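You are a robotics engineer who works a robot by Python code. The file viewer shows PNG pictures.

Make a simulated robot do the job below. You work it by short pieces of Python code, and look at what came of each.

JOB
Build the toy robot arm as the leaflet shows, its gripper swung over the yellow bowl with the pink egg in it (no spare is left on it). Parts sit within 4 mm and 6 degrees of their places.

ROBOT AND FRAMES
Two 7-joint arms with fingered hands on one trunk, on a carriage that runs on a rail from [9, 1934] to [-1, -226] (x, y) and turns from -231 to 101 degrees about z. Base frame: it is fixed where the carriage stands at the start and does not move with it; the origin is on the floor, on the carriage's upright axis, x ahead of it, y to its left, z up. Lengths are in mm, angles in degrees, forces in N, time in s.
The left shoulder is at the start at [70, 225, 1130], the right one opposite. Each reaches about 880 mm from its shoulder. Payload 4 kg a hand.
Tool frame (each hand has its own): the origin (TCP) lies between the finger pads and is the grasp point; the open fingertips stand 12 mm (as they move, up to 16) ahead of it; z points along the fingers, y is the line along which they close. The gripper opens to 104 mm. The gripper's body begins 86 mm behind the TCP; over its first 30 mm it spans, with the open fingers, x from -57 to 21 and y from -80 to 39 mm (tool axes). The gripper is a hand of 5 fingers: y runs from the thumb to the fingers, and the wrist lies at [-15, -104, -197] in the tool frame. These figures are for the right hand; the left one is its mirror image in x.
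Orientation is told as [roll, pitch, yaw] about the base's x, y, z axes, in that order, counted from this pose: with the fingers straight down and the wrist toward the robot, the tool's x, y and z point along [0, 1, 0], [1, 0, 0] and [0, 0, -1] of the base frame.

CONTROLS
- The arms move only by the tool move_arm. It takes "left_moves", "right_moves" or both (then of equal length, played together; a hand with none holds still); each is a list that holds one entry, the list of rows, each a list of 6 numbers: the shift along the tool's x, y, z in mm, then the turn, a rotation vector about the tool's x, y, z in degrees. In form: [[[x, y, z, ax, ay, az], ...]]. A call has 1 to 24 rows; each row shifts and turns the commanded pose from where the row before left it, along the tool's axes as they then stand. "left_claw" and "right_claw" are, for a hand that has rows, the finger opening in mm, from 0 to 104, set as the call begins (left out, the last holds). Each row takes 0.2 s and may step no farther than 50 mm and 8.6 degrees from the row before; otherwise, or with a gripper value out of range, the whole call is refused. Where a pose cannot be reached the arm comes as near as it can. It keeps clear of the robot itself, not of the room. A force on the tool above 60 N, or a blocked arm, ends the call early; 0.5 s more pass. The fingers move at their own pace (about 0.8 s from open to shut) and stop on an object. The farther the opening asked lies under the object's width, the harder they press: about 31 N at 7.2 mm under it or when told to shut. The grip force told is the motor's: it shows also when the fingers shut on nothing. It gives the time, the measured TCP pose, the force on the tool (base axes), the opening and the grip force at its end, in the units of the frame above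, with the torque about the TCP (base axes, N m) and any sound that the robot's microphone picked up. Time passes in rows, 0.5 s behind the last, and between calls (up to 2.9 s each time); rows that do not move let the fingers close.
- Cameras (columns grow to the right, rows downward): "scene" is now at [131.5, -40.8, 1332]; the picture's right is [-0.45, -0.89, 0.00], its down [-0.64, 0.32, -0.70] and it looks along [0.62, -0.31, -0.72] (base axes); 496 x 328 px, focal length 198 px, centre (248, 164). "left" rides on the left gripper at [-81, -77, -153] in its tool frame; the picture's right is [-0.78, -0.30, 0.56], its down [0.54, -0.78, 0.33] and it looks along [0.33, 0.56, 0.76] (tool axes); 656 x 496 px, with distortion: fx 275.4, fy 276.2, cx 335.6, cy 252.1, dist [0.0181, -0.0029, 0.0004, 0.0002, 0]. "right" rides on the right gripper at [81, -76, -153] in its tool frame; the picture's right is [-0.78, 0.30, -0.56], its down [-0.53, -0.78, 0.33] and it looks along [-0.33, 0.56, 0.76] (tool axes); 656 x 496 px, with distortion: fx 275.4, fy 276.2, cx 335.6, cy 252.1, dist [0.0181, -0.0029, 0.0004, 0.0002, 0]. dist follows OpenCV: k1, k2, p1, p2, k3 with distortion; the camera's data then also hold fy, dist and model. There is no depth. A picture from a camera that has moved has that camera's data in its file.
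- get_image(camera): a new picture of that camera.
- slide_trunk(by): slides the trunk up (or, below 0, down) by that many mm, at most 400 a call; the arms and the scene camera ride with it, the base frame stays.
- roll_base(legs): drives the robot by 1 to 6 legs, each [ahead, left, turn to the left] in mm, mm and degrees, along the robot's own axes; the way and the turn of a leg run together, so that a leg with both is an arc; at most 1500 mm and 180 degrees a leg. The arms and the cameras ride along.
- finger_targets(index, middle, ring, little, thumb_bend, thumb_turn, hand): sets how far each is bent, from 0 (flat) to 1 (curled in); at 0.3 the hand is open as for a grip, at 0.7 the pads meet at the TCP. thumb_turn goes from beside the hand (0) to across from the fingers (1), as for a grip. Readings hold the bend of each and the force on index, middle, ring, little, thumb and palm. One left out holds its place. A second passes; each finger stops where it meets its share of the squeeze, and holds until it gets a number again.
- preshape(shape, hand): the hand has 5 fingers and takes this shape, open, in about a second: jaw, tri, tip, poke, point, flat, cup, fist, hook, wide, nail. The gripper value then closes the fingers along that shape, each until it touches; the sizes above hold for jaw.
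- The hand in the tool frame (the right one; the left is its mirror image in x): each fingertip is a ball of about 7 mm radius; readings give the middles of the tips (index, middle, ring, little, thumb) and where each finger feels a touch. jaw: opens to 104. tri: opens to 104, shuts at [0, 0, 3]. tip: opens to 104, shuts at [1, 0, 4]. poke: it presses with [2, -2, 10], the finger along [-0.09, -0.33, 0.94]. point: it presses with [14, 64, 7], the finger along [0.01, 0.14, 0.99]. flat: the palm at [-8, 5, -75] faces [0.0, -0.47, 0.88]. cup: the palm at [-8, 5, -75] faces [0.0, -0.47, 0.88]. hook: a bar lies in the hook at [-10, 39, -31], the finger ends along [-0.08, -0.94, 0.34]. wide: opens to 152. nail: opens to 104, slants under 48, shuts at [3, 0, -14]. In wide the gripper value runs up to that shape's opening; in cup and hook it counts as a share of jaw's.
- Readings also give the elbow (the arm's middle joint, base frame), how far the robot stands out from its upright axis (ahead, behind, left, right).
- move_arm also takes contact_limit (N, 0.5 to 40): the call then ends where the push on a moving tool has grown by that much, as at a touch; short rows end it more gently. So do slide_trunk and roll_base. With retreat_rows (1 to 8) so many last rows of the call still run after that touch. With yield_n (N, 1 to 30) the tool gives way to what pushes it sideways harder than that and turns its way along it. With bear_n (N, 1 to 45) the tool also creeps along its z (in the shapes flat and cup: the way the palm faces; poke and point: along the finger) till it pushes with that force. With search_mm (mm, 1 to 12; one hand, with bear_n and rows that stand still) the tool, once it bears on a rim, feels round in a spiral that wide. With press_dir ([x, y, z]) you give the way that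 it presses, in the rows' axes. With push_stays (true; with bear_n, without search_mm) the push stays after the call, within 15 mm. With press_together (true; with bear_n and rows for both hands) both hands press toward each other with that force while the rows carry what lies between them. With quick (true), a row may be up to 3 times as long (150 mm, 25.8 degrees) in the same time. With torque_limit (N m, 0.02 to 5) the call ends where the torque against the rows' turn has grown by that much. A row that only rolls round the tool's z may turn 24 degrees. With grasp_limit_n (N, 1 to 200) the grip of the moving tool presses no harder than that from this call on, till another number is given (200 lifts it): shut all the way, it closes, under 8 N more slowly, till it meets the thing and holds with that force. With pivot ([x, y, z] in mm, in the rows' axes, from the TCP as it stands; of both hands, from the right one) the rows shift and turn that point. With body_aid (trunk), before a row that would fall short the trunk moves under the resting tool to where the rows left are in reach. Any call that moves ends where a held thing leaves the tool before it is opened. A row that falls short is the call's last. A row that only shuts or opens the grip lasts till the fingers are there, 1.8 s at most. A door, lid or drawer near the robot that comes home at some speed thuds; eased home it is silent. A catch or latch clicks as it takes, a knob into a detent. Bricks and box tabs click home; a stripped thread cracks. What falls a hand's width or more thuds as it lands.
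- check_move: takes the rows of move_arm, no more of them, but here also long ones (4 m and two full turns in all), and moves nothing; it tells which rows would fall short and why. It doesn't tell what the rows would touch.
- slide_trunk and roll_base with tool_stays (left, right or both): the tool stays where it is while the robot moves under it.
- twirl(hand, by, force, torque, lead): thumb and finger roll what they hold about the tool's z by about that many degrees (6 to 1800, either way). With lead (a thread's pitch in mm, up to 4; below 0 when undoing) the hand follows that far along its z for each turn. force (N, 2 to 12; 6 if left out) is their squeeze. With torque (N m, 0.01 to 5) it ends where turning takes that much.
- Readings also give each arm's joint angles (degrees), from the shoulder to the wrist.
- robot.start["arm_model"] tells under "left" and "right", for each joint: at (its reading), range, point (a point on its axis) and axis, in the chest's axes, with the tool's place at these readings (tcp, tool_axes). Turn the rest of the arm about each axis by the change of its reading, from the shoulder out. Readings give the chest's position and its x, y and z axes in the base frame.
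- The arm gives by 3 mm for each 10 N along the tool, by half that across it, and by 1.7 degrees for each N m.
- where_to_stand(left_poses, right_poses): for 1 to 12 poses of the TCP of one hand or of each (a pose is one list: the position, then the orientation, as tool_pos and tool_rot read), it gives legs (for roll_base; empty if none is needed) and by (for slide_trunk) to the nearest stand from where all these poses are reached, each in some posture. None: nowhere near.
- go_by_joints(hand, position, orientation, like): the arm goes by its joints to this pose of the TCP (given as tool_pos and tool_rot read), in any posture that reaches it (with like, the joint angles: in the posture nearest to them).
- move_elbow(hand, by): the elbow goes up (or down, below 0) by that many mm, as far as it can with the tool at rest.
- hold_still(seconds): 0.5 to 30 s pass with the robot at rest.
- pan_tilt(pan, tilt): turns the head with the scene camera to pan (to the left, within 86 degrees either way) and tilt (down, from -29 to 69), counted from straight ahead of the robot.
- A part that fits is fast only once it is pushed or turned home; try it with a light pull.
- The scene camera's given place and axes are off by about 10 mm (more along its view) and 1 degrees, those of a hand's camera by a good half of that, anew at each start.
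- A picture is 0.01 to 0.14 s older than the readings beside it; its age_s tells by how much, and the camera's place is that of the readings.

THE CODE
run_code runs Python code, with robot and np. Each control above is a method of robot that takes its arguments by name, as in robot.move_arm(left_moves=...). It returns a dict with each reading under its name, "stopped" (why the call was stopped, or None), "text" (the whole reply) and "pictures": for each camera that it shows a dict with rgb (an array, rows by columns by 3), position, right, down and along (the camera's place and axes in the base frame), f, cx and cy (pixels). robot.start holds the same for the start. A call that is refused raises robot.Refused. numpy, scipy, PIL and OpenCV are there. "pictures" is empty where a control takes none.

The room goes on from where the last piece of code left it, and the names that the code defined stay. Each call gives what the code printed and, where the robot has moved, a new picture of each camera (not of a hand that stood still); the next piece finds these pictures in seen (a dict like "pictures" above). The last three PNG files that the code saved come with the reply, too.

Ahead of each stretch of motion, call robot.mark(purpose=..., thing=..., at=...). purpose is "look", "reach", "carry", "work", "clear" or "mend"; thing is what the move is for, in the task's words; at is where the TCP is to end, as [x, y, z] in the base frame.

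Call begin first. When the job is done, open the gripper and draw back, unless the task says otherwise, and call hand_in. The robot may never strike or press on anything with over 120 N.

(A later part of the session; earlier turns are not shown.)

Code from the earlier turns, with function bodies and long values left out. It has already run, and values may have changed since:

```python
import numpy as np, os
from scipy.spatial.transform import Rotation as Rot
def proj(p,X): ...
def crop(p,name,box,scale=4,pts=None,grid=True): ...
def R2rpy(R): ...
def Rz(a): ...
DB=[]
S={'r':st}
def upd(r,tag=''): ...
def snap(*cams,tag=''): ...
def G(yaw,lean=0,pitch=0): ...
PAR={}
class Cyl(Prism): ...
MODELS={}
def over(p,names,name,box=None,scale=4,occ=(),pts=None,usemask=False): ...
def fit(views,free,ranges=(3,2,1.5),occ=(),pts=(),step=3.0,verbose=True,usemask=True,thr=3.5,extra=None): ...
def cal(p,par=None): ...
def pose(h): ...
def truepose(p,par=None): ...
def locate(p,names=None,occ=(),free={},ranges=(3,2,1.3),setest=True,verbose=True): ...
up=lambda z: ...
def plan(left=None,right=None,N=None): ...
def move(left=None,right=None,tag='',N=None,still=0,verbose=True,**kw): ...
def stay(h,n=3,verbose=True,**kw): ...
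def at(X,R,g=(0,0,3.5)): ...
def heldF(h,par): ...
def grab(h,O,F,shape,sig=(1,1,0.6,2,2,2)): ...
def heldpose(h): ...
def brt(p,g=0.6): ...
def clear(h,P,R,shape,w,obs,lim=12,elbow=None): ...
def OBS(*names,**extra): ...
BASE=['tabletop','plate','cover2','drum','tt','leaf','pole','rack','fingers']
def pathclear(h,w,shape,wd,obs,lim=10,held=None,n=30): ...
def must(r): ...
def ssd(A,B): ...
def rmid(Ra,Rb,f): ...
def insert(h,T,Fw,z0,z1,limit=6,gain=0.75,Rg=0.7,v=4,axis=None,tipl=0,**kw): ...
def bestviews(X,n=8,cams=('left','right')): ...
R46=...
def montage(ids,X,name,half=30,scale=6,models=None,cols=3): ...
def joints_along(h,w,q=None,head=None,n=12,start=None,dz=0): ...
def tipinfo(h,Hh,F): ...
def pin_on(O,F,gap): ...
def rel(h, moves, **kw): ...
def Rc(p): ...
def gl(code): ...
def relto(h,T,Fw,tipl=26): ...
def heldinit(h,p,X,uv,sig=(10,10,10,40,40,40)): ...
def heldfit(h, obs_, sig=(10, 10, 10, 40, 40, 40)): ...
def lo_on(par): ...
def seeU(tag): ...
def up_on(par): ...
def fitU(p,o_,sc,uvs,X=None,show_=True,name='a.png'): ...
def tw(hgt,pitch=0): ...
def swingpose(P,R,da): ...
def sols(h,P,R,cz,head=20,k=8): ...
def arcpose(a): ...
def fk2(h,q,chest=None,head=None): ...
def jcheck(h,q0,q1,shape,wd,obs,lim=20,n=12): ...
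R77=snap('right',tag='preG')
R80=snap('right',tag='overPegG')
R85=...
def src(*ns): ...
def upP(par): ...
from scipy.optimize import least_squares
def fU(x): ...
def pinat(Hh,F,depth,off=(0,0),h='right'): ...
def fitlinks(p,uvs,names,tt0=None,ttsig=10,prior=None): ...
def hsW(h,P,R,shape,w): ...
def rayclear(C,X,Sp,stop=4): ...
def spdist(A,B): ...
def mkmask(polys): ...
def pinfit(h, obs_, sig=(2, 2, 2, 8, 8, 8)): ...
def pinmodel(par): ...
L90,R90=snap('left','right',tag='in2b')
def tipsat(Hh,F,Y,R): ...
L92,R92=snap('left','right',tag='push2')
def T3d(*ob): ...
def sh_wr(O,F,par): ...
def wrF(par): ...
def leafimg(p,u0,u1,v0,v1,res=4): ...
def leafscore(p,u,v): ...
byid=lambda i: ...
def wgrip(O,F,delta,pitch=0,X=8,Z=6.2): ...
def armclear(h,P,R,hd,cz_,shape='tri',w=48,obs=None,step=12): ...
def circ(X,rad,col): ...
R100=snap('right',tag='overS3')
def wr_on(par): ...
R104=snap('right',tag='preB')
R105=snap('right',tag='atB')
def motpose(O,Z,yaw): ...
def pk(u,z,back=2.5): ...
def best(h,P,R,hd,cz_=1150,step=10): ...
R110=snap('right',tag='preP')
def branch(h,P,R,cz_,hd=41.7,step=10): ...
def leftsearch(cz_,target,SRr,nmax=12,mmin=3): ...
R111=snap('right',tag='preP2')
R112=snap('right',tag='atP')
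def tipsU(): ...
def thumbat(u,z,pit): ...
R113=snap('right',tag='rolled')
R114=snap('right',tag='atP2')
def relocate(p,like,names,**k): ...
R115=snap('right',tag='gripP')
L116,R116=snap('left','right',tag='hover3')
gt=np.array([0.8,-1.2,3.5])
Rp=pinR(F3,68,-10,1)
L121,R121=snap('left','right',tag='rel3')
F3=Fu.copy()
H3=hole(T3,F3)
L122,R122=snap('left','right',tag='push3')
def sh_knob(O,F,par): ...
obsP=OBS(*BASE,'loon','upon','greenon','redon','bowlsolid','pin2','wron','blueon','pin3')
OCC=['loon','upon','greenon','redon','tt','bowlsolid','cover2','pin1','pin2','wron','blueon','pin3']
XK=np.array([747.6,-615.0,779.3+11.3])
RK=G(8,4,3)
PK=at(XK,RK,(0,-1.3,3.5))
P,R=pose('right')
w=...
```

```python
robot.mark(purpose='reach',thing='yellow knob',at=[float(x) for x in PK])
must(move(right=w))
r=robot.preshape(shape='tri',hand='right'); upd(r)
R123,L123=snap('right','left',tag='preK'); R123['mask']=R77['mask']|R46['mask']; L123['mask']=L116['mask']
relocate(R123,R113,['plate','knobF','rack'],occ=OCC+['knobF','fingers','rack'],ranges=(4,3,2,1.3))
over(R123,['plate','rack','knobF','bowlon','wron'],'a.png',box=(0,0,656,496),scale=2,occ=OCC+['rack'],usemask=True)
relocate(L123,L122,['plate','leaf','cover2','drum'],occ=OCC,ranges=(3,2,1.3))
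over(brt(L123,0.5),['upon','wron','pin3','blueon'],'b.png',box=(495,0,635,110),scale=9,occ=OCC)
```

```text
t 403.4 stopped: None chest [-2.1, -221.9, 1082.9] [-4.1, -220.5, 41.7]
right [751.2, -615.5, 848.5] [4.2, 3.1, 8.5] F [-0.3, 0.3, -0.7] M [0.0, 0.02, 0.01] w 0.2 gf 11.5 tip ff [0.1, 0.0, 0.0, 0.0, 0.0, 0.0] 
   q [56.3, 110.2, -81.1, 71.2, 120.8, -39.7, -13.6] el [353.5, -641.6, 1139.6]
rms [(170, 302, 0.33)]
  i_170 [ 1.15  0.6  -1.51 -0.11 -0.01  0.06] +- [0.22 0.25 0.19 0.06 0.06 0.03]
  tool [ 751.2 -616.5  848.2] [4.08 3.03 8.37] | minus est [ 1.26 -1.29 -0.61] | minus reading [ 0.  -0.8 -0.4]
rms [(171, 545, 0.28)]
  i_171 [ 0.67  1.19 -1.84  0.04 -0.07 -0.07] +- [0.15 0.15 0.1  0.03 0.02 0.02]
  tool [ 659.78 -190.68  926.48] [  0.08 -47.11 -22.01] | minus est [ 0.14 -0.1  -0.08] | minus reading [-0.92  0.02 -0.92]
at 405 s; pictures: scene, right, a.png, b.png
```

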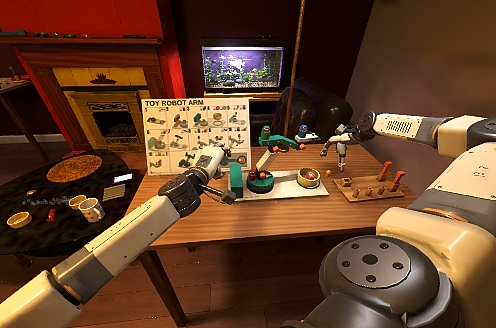

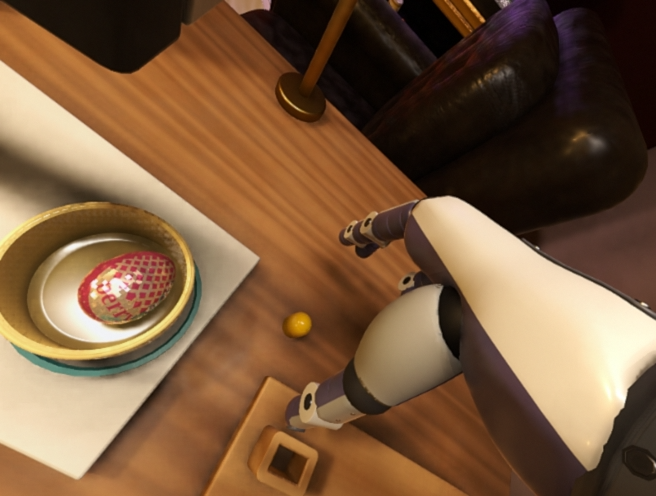

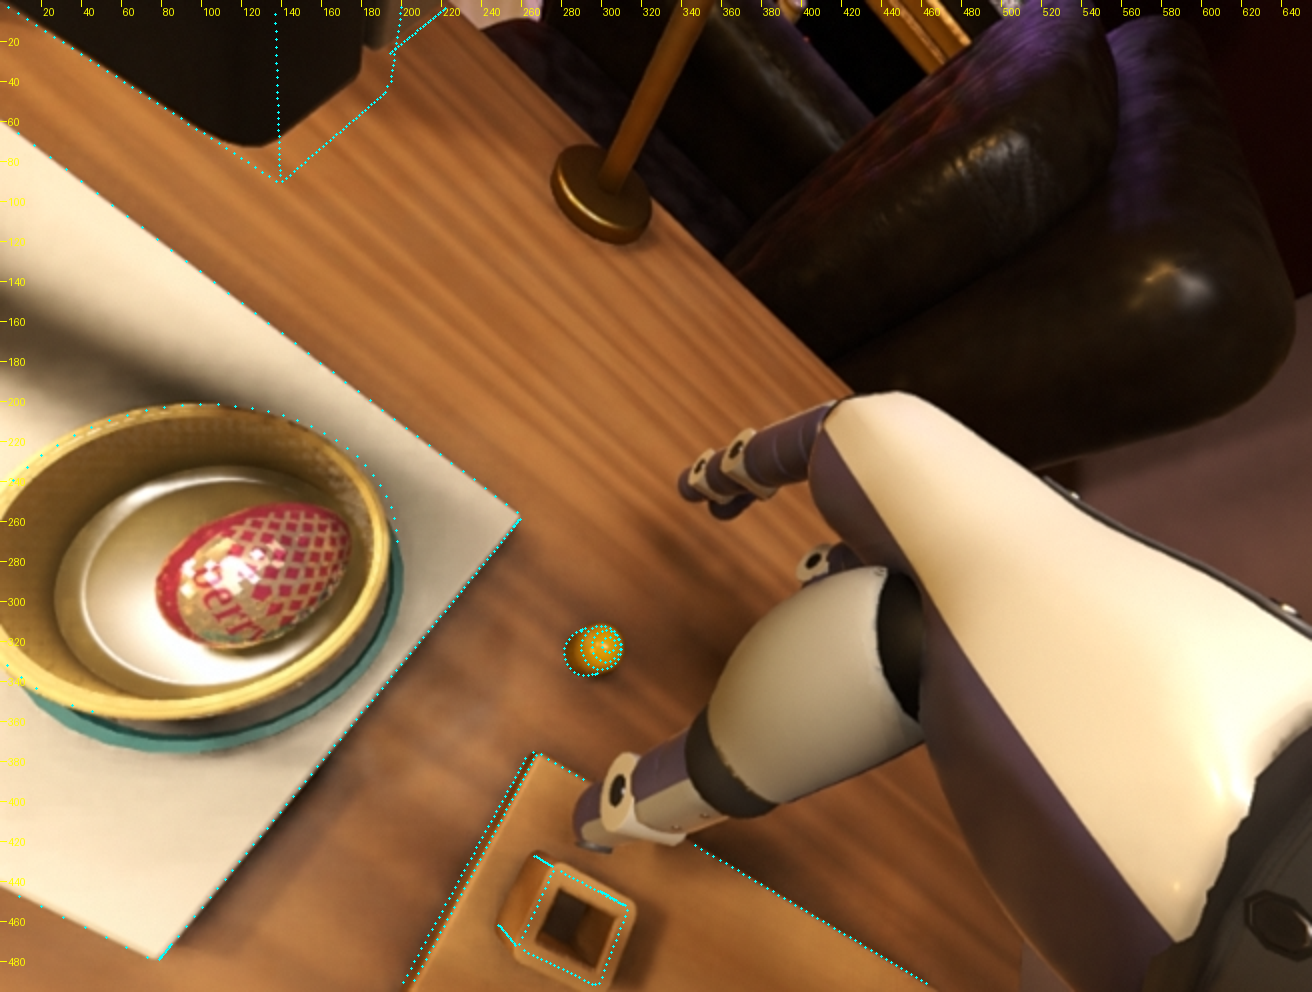

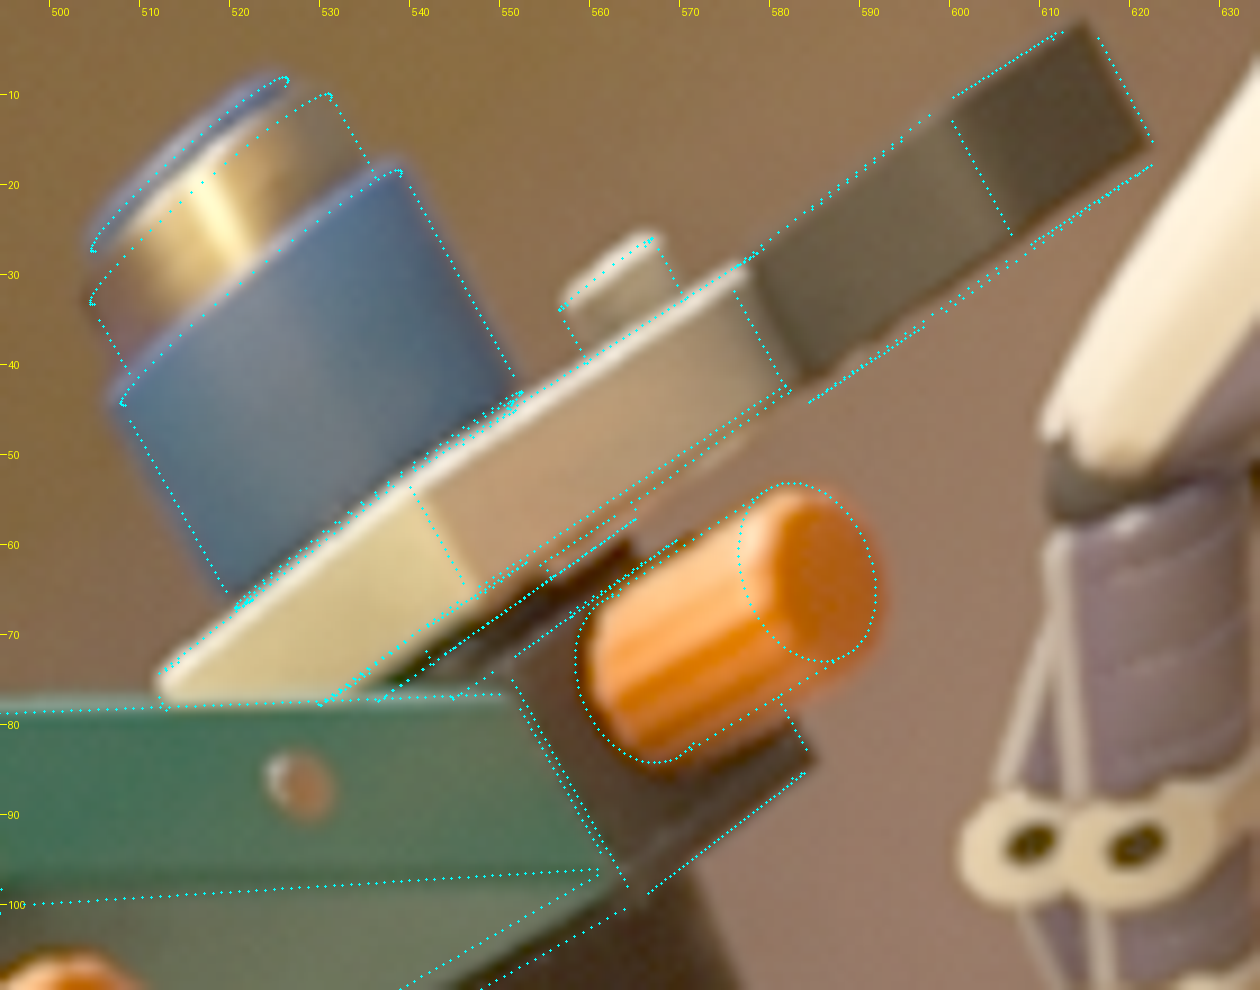

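```python
for yw,ln in ((8,4),(14,5),(18,6)):
    RK=G(yw,ln,3); PK=at(XK,RK,(0,-1.3,3.5)); print(yw,ln); pathclear('right',[(PK,RK,8)],'tri',36,obsP,45)
```

```text
8 4
path: [(1.8, ('middle', 'tabletop'), 29), (3.0, ('index', 'tabletop'), 29), (5.3, ('thumb', 'tabletop'), 29), (9.2, ('thumb', 'rack'), 29), (32.4, ('cam', 'wron'), 24), (35.4, ('index', 'plate'), 29), (37.3, ('ring', 'tabletop'), 29), (43.3, ('little', 'tabletop'), 29)]
14 5
path: [(1.6, ('middle', 'tabletop'), 29), (3.2, ('index', 'tabletop'), 29), (5.3, ('thumb', 'tabletop'), 29), (9.6, ('thumb', 'rack'), 29), (32.5, ('index', 'plate'), 29), (36.8, ('ring', 'tabletop'), 29), (41.2, ('cam', 'wron'), 18), (42.5, ('little', 'tabletop'), 29)]
18 6
path: [(1.4, ('middle', 'tabletop'), 29), (3.3, ('index', 'tabletop'), 29), (5.3, ('thumb', 'tabletop'), 29), (10.0, ('thumb', 'rack'), 29), (30.7, ('index', 'plate'), 29), (36.3, ('ring', 'tabletop'), 29), (41.7, ('little', 'tabletop'), 29)]
at 405 s; pictures: none, as the robot has not moved
```

```python
RK=G(14,3,3); PK=at(XK,RK,(0,-1.3,3.5))
r=move(right=[(PK+up(22),RK,8,10),(PK+up(1.5),RK,5)],right_claw=36,contact_limit=4)
R124=snap('right',tag='atK'); R124['mask']=R77['mask']|R80['mask']
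relocate(R124,R123,['plate','knobF','rack'],occ=OCC+['knobF','fingers','rack'],ranges=(4,3,2,1.3))
P,R=pose('right'); T_=np.array(S['r']['right_fingertips']); print(np.round((P+T_@R.T-np.array([747.6,-615.0,779.3]))@Rz(14),1)[[0,1,4]])
over(R124,['plate','knobF','rack'],'a.png',box=(200,200,440,440),scale=4,occ=OCC,usemask=True)
```

```text
t 409.3 stopped: None chest [-2.0, -222.0, 1082.8] [-4.2, -220.6, 41.7]
right [748.4, -614.0, 796.0] [2.7, 3.1, 13.8] F [0.2, -0.4, 0.2] M [-0.02, 0.0, -0.01] w 34.5 gf 0.1 tri ff [0.0, 0.0, 0.0, 0.1, 0.0, 0.1] 
   q [61.0, 106.9, -91.3, 69.3, 127.1, -34.9, -25.0] el [366.3, -640.2, 1121.3]
rms [(172, 276, 0.36)]
  i_172 [ 0.01  0.27 -1.18 -0.05 -0.02  0.01] +- [0.18 0.18 0.13 0.06 0.06 0.02]
  tool [ 747.35 -614.85  796.42] [ 2.85  3.03 13.79] | minus est [-1.46 -0.36  0.71] | minus reading [-1.05 -0.85  0.42]
[[ 24.8   8.5  12.4]
 [ 24.8  -8.4  11.6]
 [-26.    0.9  16. ]]
at 409 s; pictures: scene, right, a.png
```

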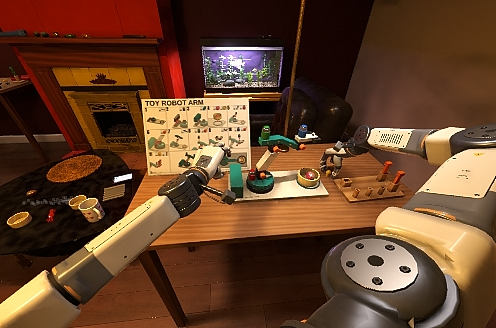

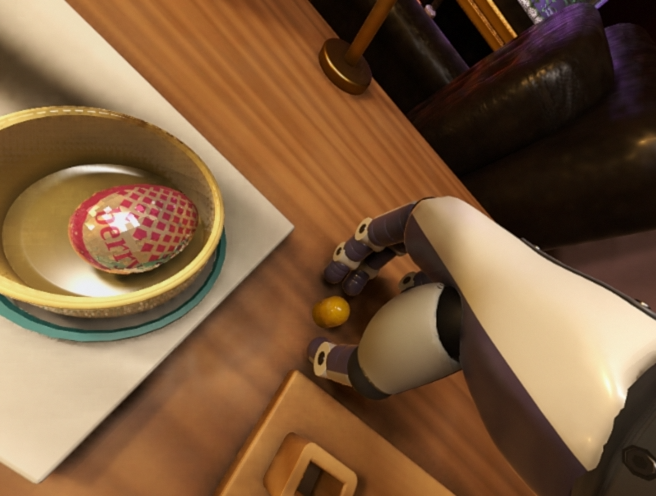

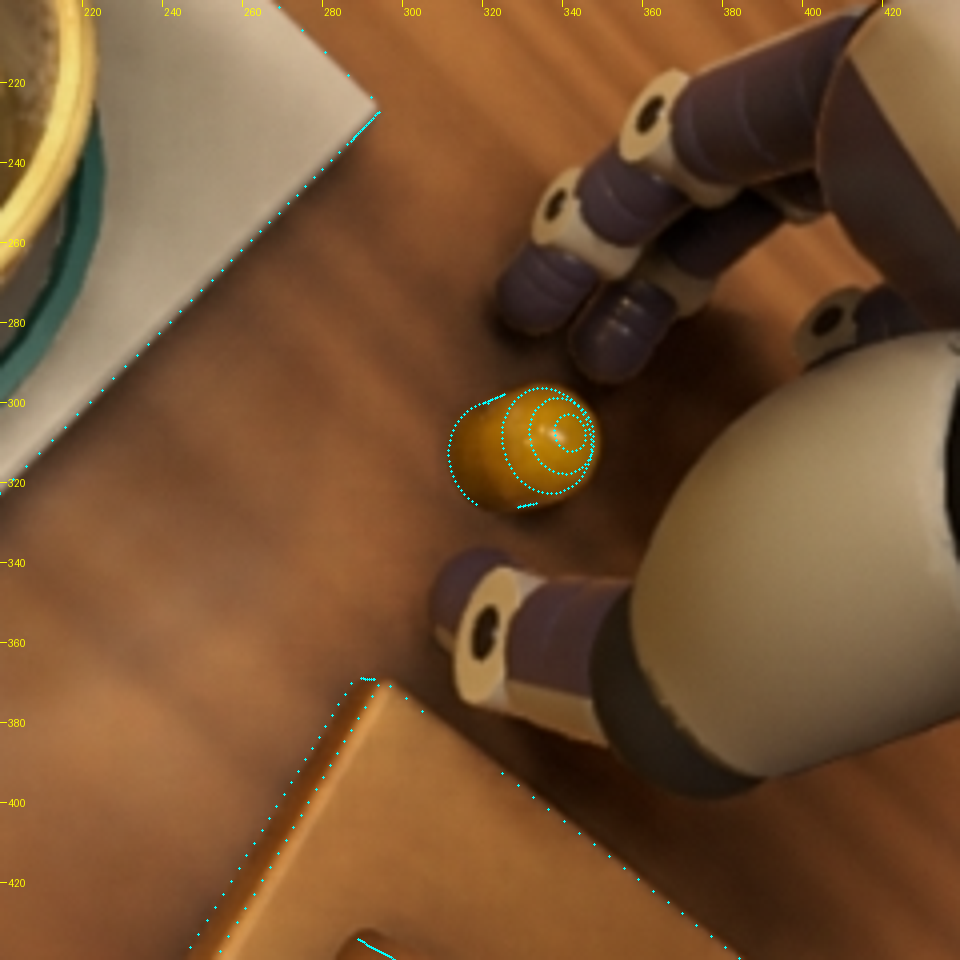

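```python
PAR['knobm'][3:]=[15.5,10]
r=rel('right',[(Rz(14)[:,0]*1.0-up(2.3),2)],contact_limit=3)
R125a=snap('right',tag='atK2'); R125a['mask']=R124['mask']; relocate(R125a,R124,['plate','knobF','rack'],occ=OCC+['knobF','fingers','rack'],ranges=(3,2,1.3))
stay('right',5,right_claw=0,grasp_limit_n=11)
R125=snap('right',tag='gripK'); R125['mask']=R80['mask']
relocate(R125,R125a,['plate','rack'],occ=OCC+['knobF','fingers','rack'],ranges=(2,1.3))
grab('right',np.array([747.6,-615.0,779.3]),np.eye(3),sh_knob,sig=(2,2,0.4,1,1,2))
P,R=pose('right'); T_=np.array(S['r']['right_fingertips']); print(np.round((P+T_@R.T-np.array([747.6,-615.0,779.3]))@Rz(14),1)[[0,1,4]])
over(brt(R125,0.6),['held_right'],'a.png',box=(290,265,380,355),scale=10,occ=['held_right'])
```

```text
>> []
t 410.2 stopped: None chest [-2.3, -221.7, 1082.9] [-4.2, -220.5, 41.7]
right [749.8, -613.7, 793.7] [2.6, 3.1, 13.8] F [-0.2, 0.0, 0.8] M [0.03, -0.04, -0.01] w 34.6 gf 0.0 tri ff [0.0, 1.5, 0.0, 0.0, 0.1, 0.0] 
   q [61.1, 106.4, -91.7, 68.7, 127.4, -34.7, -25.3] el [371.0, -635.8, 1121.5]
   tips [8.2, 25.2, 3.8] [0.5, -25.7, 2.5]
rms [(173, 283, 0.37)]
  i_173 [-0.3   1.13 -0.7  -0.13 -0.04  0.08] +- [0.17 0.18 0.13 0.06 0.06 0.03]
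  tool [ 748.93 -614.02  793.84] [ 2.7   3.07 13.72] | minus est [-0.87 -0.32  0.14] | minus reading [-0.87 -0.32  0.14]
t 412.4 stopped: None chest [-2.1, -221.9, 1082.8] [-4.2, -220.5, 41.7]
right [749.3, -612.9, 793.4] [2.6, 3.1, 13.8] F [-0.1, -0.7, -0.1] M [0.02, 0.01, 0.02] w 11.2 gf 8.4 tri ff [3.8, 4.9, 0.1, 0.0, 7.8, 0.0] 
   q [61.1, 106.4, -91.8, 68.7, 127.4, -34.7, -25.3] el [371.3, -634.8, 1120.9]
   tips [[9.1, 12.4, 4.0], [-10.1, 13.6, 3.5], [-0.2, -11.9, 2.6]]
rms [(174, 244, 0.39)]
  i_174 [ 0.02  0.44 -1.36 -0.06 -0.01  0.12] +- [0.18 0.18 0.14 0.06 0.07 0.03]
  tool [ 748.8  -614.12  792.92] [ 2.76  3.11 13.73] | minus est [-0.13 -0.1  -0.91] | minus reading [-0.5  -1.22 -0.48]
[[ 13.6   9.8   9.4]
 [ 14.7  -9.4   8.9]
 [-10.6   0.5  11.7]]
at 412 s; pictures: scene, right, a.png
```

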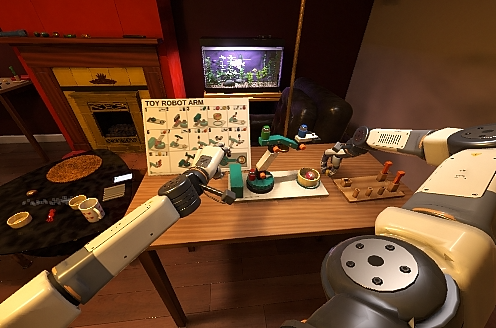

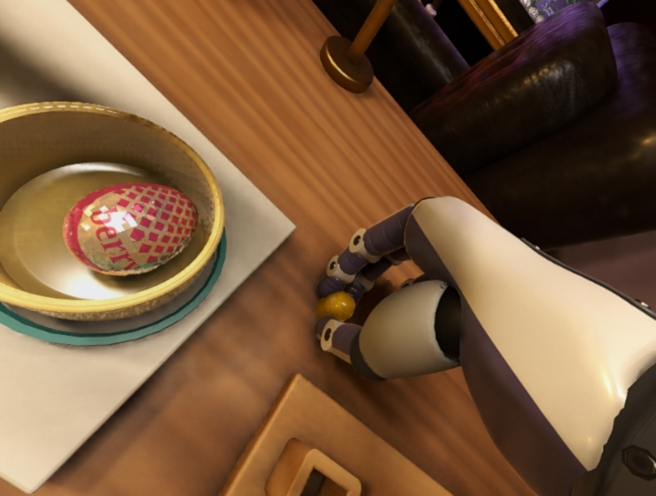

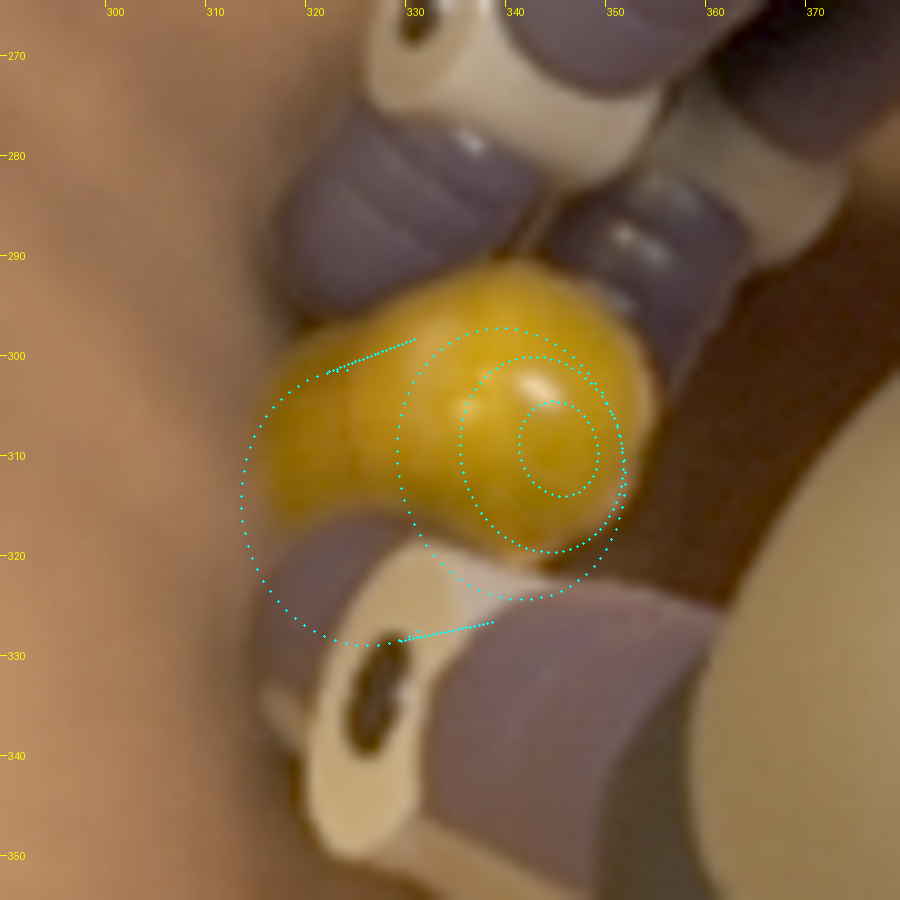

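```python
from scipy.spatial import ConvexHull
from scipy.ndimage import map_coordinates, gaussian_filter
def knobpts(r,hc,hd):
    t=np.linspace(0,2*np.pi,48,endpoint=False); out=[np.c_[r*np.cos(t),r*np.sin(t),0*t]]
    for a_ in np.radians(np.arange(0,91,7.5)): out.append(np.c_[r*np.cos(a_)*np.cos(t),r*np.cos(a_)*np.sin(t),0*t+hc+hd*np.sin(a_)])
    return np.concatenate(out)
def yel_edge(p,c,angs=None,r0=6,r1=26):
    im=p['rgb'].astype(float); y=(im[...,1]-im[...,2])/(im.sum(2)+20); y=gaussian_filter(y,0.6); out=[]
    for a_ in np.radians(np.arange(0,360,8) if angs is None else angs):
        s=np.arange(r0,r1,0.1); v=map_coordinates(y,[c[1]+s*np.sin(a_)-0.5,c[0]+s*np.cos(a_)-0.5],order=1); g=np.gradient(v); i=np.argmin(g)
        out.append((c[0]+s[i]*np.cos(a_),c[1]+s[i]*np.sin(a_)))
    return np.array(out)
def hulldist(pc,X,E):
    uv=np.array(proj(pc,X))[:,:2]; eq=ConvexHull(uv).equations; return (E@eq[:,:2].T+eq[:,2]).max(1)
vs=[R124,R125a,R115,R113,byid(116),R105]
Es=[yel_edge(p,np.array(proj(cal(p),np.array([747.6,-615,791.]))).ravel()[:2]) for p in vs]
def fk(x): return np.concatenate([hulldist(cal(p),knobpts(*x[:3])+np.array([747.6+x[3+2*i],-615+x[4+2*i],779.3]),E) for i,(p,E) in enumerate(zip(vs,Es))]+[x[3:]/0.3])
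s_=least_squares(fk,np.r_[9.1,15.5,10,np.zeros(12)],loss='soft_l1',f_scale=0.4); print(np.round(s_.x,2),np.round(np.median(np.abs(s_.fun)),2)); KS=s_.x[:3]
E=yel_edge(R125,(337,306),angs=np.r_[np.arange(165,430,8)])
P,R=truepose(R125); pc=cal(R125)
def fh(x):
    par=dict(PAR); par['held_right']=np.r_[x,0]; t,Rr=heldF('right',par)
    return np.r_[hulldist(pc,(knobpts(*KS)@Rr.T+t)@R.T+P,E)/0.5,x/np.array([4,4,0.5,2,2])]
s_=least_squares(fh,np.array([0,3,0,0,0.]),loss='soft_l1'); print(np.round(s_.x,2),np.round(s_.fun[:-5],1))
PAR['knobm'][2:]=KS; PAR['held_right']=np.r_[s_.x,0]; print(heldF('right',PAR)[0],heldpose('right'))
over(brt(R125,0.6),['held_right'],'a.png',box=(290,265,380,355),scale=10,occ=['held_right'],pts=None)
```

```text
[ 8.96 16.46  9.75 -0.04  0.01 -0.03 -0.04 -0.1  -0.06 -0.    0.01  0.15 -0.38  0.01  0.12] 0.49
[ 0.14  4.54 -0.16  1.18 -0.65] [  1.9  -0.3   0.1  -2.   -1.3   2.6   1.9  -0.4  -0.3  -0.4  -0.1  -0.1   0.   -0.5   2.    0.4   1.    0.4   0.5  -1.6  -0.3   1.9   3.1 -22.4  -0.4  -3.3   5.7  -0.4  -1.3  -0.1  -0.7   6.4   8.8
   2.5]
[-1.2   3.7  13.45] (array([ 751.81, -613.96,  779.25]), array([[ 1.  , -0.  ,  0.02],
       [ 0.  ,  1.  ,  0.02],
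       [-0.02, -0.02,  1.  ]]))
at 412 s; pictures: a.png
```

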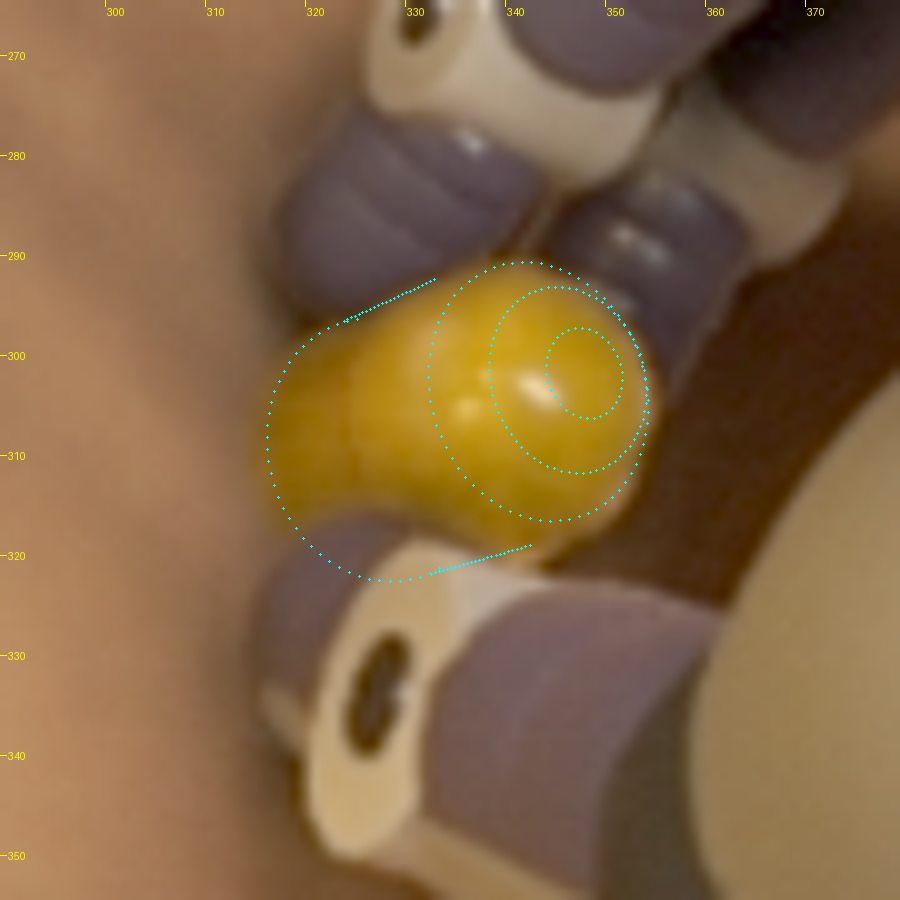

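```python
PAR['held_right']=np.array([0.2,4.0,-0.1,0.4,-0.2,0])
fit([(L123,['upon','wron']),(R121,['upon','wron'])],{'upT':[1,2,3],'wrT':[1,2,3]},ranges=(3,2,1.3),occ=OCC+['rack'],step=2)
Ow,Fw_=wr_on(PAR); KP=Ow+Fw_@np.array([47.8,0,12.47]); print(KP,np.degrees(Rot.from_matrix(Fw_).as_euler('ZYX')))
Pq,Rq=motpose(KP+Fw_[:,2]*19,Fw_[:,2],12); P,R=pose('right'); print(R2rpy(Rq))
print(clear('right',*motpose(KP,Fw_[:,2],12),'tri',14,obsP,20))
w=[(P+up(35),R,12,20),(np.array([752,-612,960.]),R,36,50),(np.array([748,-570,1035.]),rmid(R,Rq,0.7),36,35),(Pq+up(14),Rq,20,12),(Pq,Rq,7)]
pathclear('right',w,'tri',14,obsP,35,held=True,n=40)
q_=joints_along('right',w,n=8); print(len(plan(None,w)['right']))
```

```text
rms [(171, 513, 0.48), (167, 558, 0.43)]
  upT [-1.46  1.03  1.77  1.37] +- [0.02 0.05 0.03]
  wrT [0.88 1.14 0.44 0.69] +- [0.07 0.12 0.09]
[ 738.6  -506.74  973.38] [-78.16   3.07   0.33]
[ 6.03  2.37 12.14]
[(2.0, 'middle', 'wron'), (2.9, 'index', 'wron'), (3.6, 'thumb', 'wron'), (16.9, 'index', 'blueon')]
path: [(2.3, ('held', 'tabletop'), 0), (3.9, ('middle', 'tabletop'), 0), (4.8, ('index', 'tabletop'), 0), (6.2, ('thumb', 'tabletop'), 0), (11.4, ('held', 'wron'), 39), (14.5, ('middle', 'wron'), 39), (15.6, ('index', 'wron'), 39), (17.0, ('index', 'blueon'), 39), (18.5, ('thumb', 'rack'), 0), (19.2, ('thumb', 'wron'), 39), (22.8, ('held', 'blueon'), 36), (27.9, ('thumb', 'blueon'), 39), (34.4, ('index', 'plate'), 0), (34.4, ('middle', 'blueon'), 39)]
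[ 749. -614.  807.] [ 61. 108. -90.  69. 126. -36. -24.] [ 365. -638. 1124.] 567
[ 749. -614.  833.] [ 58. 109. -84.  70. 125. -39. -23.] [ 360. -639. 1134.] 564
[ 751. -613.  902.] [ 54. 112. -72.  70. 121. -48. -18.] [ 349. -641. 1153.] 563
[ 751. -603.  971.] [ 51. 114. -59.  70. 117. -57. -14.] [ 345. -639. 1168.] 565
[ 747. -566. 1026.] [ 45. 116. -48.  73. 115. -62.  -6.] [ 343. -634. 1187.] 555
[ 740. -528. 1025.] [ 45. 117. -47.  80. 113. -60.   1.] [ 339. -634. 1192.] 532
[ 736. -509. 1013.] [ 46. 117. -48.  84. 111. -58.   6.] [ 338. -635. 1191.] 517
[ 736. -509. 1006.] [ 46. 117. -49.  85. 111. -57.   6.] [ 338. -636. 1189.] 515
15
at 412 s; pictures: none, as the robot has not moved
```

```python
import inspect
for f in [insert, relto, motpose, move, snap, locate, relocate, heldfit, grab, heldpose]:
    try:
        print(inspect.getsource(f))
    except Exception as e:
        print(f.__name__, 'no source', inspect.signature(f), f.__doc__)
print(w)
print(KP, R2rpy(Rq), Pq)
print(pose('right'))
```

```text
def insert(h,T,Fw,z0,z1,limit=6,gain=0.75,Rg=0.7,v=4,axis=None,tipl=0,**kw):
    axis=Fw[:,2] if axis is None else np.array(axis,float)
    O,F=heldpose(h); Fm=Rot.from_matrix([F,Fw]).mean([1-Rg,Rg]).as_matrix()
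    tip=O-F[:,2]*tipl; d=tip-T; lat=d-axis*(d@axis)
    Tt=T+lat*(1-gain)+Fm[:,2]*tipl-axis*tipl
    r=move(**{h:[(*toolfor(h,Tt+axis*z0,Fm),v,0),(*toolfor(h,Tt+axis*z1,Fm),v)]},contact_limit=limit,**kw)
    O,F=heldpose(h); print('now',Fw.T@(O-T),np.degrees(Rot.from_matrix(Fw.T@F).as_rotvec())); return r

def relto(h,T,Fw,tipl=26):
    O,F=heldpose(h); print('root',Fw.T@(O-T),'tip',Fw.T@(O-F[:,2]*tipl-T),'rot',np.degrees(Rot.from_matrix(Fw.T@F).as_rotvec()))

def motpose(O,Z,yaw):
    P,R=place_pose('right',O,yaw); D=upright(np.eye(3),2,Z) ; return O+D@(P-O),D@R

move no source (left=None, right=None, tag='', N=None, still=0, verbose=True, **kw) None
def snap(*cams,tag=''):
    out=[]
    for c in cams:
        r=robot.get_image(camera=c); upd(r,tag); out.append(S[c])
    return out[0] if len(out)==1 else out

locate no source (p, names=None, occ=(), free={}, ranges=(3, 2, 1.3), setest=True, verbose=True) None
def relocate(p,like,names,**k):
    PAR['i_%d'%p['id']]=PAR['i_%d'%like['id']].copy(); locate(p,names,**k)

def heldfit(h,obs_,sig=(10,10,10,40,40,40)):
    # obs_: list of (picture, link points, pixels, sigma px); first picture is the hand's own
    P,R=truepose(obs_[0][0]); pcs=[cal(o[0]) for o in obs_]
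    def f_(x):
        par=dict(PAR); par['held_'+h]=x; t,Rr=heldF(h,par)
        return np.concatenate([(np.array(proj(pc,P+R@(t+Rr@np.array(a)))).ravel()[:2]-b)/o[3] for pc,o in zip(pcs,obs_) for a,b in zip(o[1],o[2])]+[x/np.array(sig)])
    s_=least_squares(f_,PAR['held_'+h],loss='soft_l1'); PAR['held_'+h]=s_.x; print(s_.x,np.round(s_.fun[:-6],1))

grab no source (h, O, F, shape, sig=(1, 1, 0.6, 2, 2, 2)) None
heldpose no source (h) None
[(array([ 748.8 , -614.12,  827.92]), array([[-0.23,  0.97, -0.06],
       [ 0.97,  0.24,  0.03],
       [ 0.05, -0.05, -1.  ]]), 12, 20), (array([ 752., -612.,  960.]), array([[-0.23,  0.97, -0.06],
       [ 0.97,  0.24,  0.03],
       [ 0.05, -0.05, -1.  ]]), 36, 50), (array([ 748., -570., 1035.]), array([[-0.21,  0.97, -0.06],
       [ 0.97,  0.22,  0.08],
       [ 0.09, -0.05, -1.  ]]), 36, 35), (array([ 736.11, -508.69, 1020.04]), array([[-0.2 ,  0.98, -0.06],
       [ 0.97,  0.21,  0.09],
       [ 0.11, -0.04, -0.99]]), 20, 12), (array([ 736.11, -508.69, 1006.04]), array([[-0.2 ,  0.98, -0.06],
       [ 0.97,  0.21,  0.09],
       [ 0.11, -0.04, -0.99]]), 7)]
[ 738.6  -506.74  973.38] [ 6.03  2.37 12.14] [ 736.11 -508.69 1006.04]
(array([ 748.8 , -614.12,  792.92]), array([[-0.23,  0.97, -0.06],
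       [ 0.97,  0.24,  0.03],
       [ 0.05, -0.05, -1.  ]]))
at 412 s; pictures: none, as the robot has not moved
```

```python
robot.mark(purpose='carry',thing='yellow knob',at=[736,-509,996])
r=must(move(right=w,still=1))
pr,pl,ps=snap('right','left','scene')
print(pr['id'],pl['id'],ps['id'])
print([k for k in pr.keys()])
print(pose('right'))
```

```text
t 415.8 stopped: None chest [-2.0, -222.0, 1082.9] [-4.2, -220.5, 41.7]
right [737.8, -508.7, 1004.6] [6.1, 2.1, 12.5] F [0.8, -0.3, -0.4] M [0.0, 0.0, 0.0] w 10.0 gf 8.1 tri ff [3.9, 4.3, 0.1, 0.0, 7.0, 0.1] 
   q [48.8, 115.3, -49.7, 84.4, 108.9, -58.2, 6.0] el [339.0, -639.1, 1178.2]
175 176 177
['position', 'right', 'down', 'along', 'f', 'cx', 'cy', 'fy', 'dist', 'model', 'age_s', 'rgb', 'cam', 'tag', 'id', 'time', 'P', 'R', 'grip', 'shape', 'tips']
(array([ 736.79, -508.7 , 1005.46]), array([[-0.2 ,  0.98, -0.06],
       [ 0.97,  0.21,  0.09],
       [ 0.11, -0.04, -0.99]]))
at 416 s; pictures: scene, right
```

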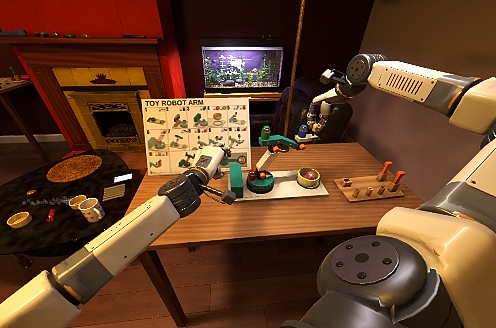

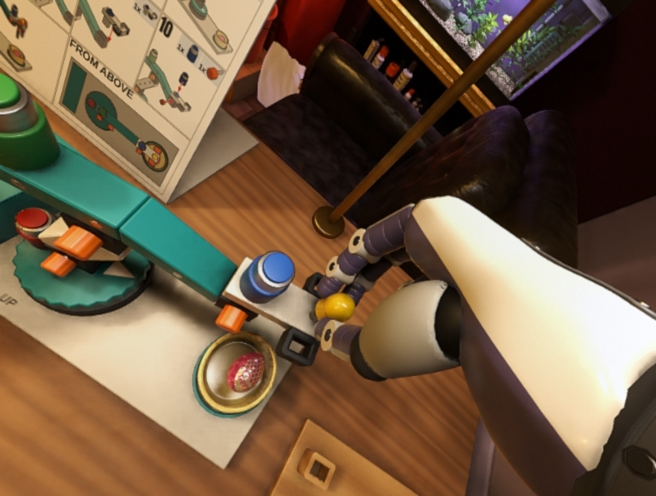

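```python
R175,L176=pr,pl
R175['mask']=byid(80)['mask']; L176['mask']=byid(116)['mask']
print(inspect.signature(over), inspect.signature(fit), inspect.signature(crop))
print([ (p['id'],p['cam']) for p in DB[-25:]])
print(list(MODELS.keys()))
print(PAR['wrT'],PAR['upT'],PAR['loT'],PAR['tt'])
crop(L176,'a.png',(400,0,656,200),4)
crop(R175,'b.png',(260,230,400,380),7)
```

```text
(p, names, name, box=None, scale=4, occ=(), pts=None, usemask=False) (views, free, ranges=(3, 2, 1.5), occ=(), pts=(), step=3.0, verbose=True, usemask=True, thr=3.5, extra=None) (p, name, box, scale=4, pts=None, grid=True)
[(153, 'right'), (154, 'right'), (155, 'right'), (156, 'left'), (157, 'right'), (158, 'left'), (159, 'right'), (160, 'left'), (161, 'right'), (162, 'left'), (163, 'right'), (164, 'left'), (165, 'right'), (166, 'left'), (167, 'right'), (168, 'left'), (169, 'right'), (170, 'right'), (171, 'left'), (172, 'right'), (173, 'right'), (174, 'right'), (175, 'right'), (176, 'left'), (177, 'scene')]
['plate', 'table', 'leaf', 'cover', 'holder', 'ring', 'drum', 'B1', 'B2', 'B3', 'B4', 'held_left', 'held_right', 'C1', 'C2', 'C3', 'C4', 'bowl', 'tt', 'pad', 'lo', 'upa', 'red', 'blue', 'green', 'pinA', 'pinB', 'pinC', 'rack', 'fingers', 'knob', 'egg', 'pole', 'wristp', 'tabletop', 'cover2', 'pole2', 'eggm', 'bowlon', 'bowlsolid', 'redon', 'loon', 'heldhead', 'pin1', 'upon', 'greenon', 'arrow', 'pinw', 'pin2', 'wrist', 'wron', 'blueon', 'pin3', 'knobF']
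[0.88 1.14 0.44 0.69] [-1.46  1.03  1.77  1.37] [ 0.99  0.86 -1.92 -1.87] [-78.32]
at 416 s; pictures: a.png, b.png
```

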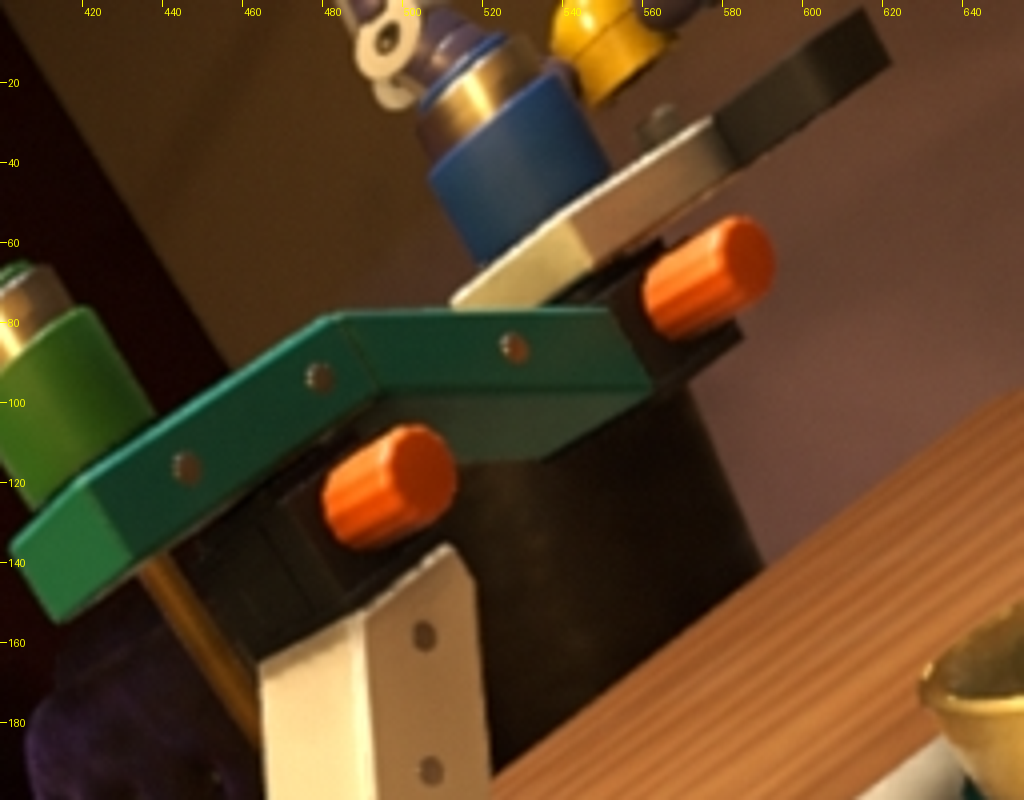

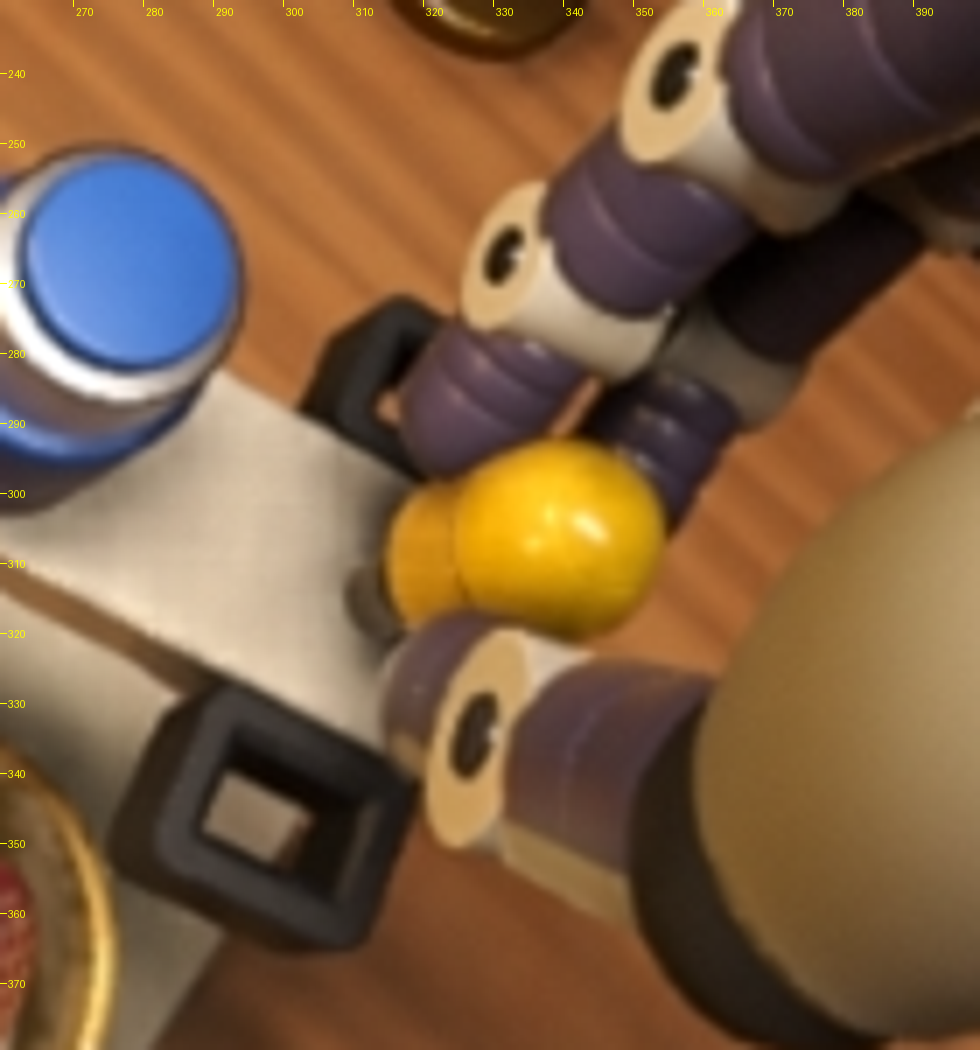

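```python
print(OCC.keys() if hasattr(OCC,'keys') else OCC)
try:
    relocate(L176,byid(171),['plate','drum','tt','cover2','loon','upon','greenon','redon','bowlon','wron','blueon','pin1','pin2','pin3'],occ=['loon','upon','greenon','redon','cover2','wron','blueon','bowlsolid'])
except Exception as e:
    print('err',e)
    try:
        relocate(L176,byid(168),['plate','drum','tt','cover2','loon','upon','greenon','redon','bowlon','wron','blueon','pin1','pin2','pin3'],occ=['loon','upon','greenon','redon','cover2','wron','blueon','bowlsolid'])
    except Exception as e: print('err2',e)
locate(R175,['plate','leaf','loon','upon','greenon','bowlon','wron','blueon','pin1','pin2','pin3','pole','tt'],occ=['loon','upon','greenon','redon','cover2','wron','blueon','held_right'])
over(L176,['loon','upon','greenon','wron','blueon','pin2','pin3','held_right'],'a.png',box=(400,0,656,200),scale=4,occ=['loon','upon','wron','blueon'])
over(R175,['wron','blueon','pin3','held_right','bowlon','upon'],'b.png',box=(200,230,380,400),scale=6,occ=['wron','blueon','upon'])
relto('right',KP,Fw_,0)
```

```text
['loon', 'upon', 'greenon', 'redon', 'tt', 'bowlsolid', 'cover2', 'pin1', 'pin2', 'wron', 'blueon', 'pin3']
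rms [(176, 692, 0.46)]
  i_176 [ 0.06  1.46 -1.36  0.07  0.08 -0.11] +- [0.17 0.19 0.15 0.04 0.04 0.02]
  tool [ 660.26 -190.47  926.37] [ -0.03 -47.07 -22.06] | minus est [ 0.48  0.21 -0.11] | minus reading [-0.54  0.23 -1.03]
rms [(175, 1004, 0.47)]
  i_175 [ 0.84  0.67 -0.31  0.01 -0.03 -0.01] +- [0.08 0.08 0.09 0.02 0.02 0.01]
  tool [ 738.32 -509.67 1005.25] [ 6.23  2.08 12.49] | minus est [ 1.53 -0.98 -0.21] | minus reading [ 0.52 -0.97  0.65]
Traceback (most recent call last):
  File "code305", line 10, in <module>
    over(L176,['loon','upon','greenon','wron','blueon','pin2','pin3','held_right'],'a.png',box=(400,0,656,200),scale=4,occ=['loon','upon','wron','blueon'])
    ~~~~^^^^^^^^^^^^^^^^^^^^^^^^^^^^^^^^^^^^^^^^^^^^^^^^^^^^^^^^^^^^^^^^^^^^^^^^^^^^^^^^^^^^^^^^^^^^^^^^^^^^^^^^^^^^^^^^^^^^^^^^^^^^^^^^^^^^^^^^^^^^^^^^^^^
KeyError: 'other'
at 416 s; pictures: none, as the robot has not moved
```

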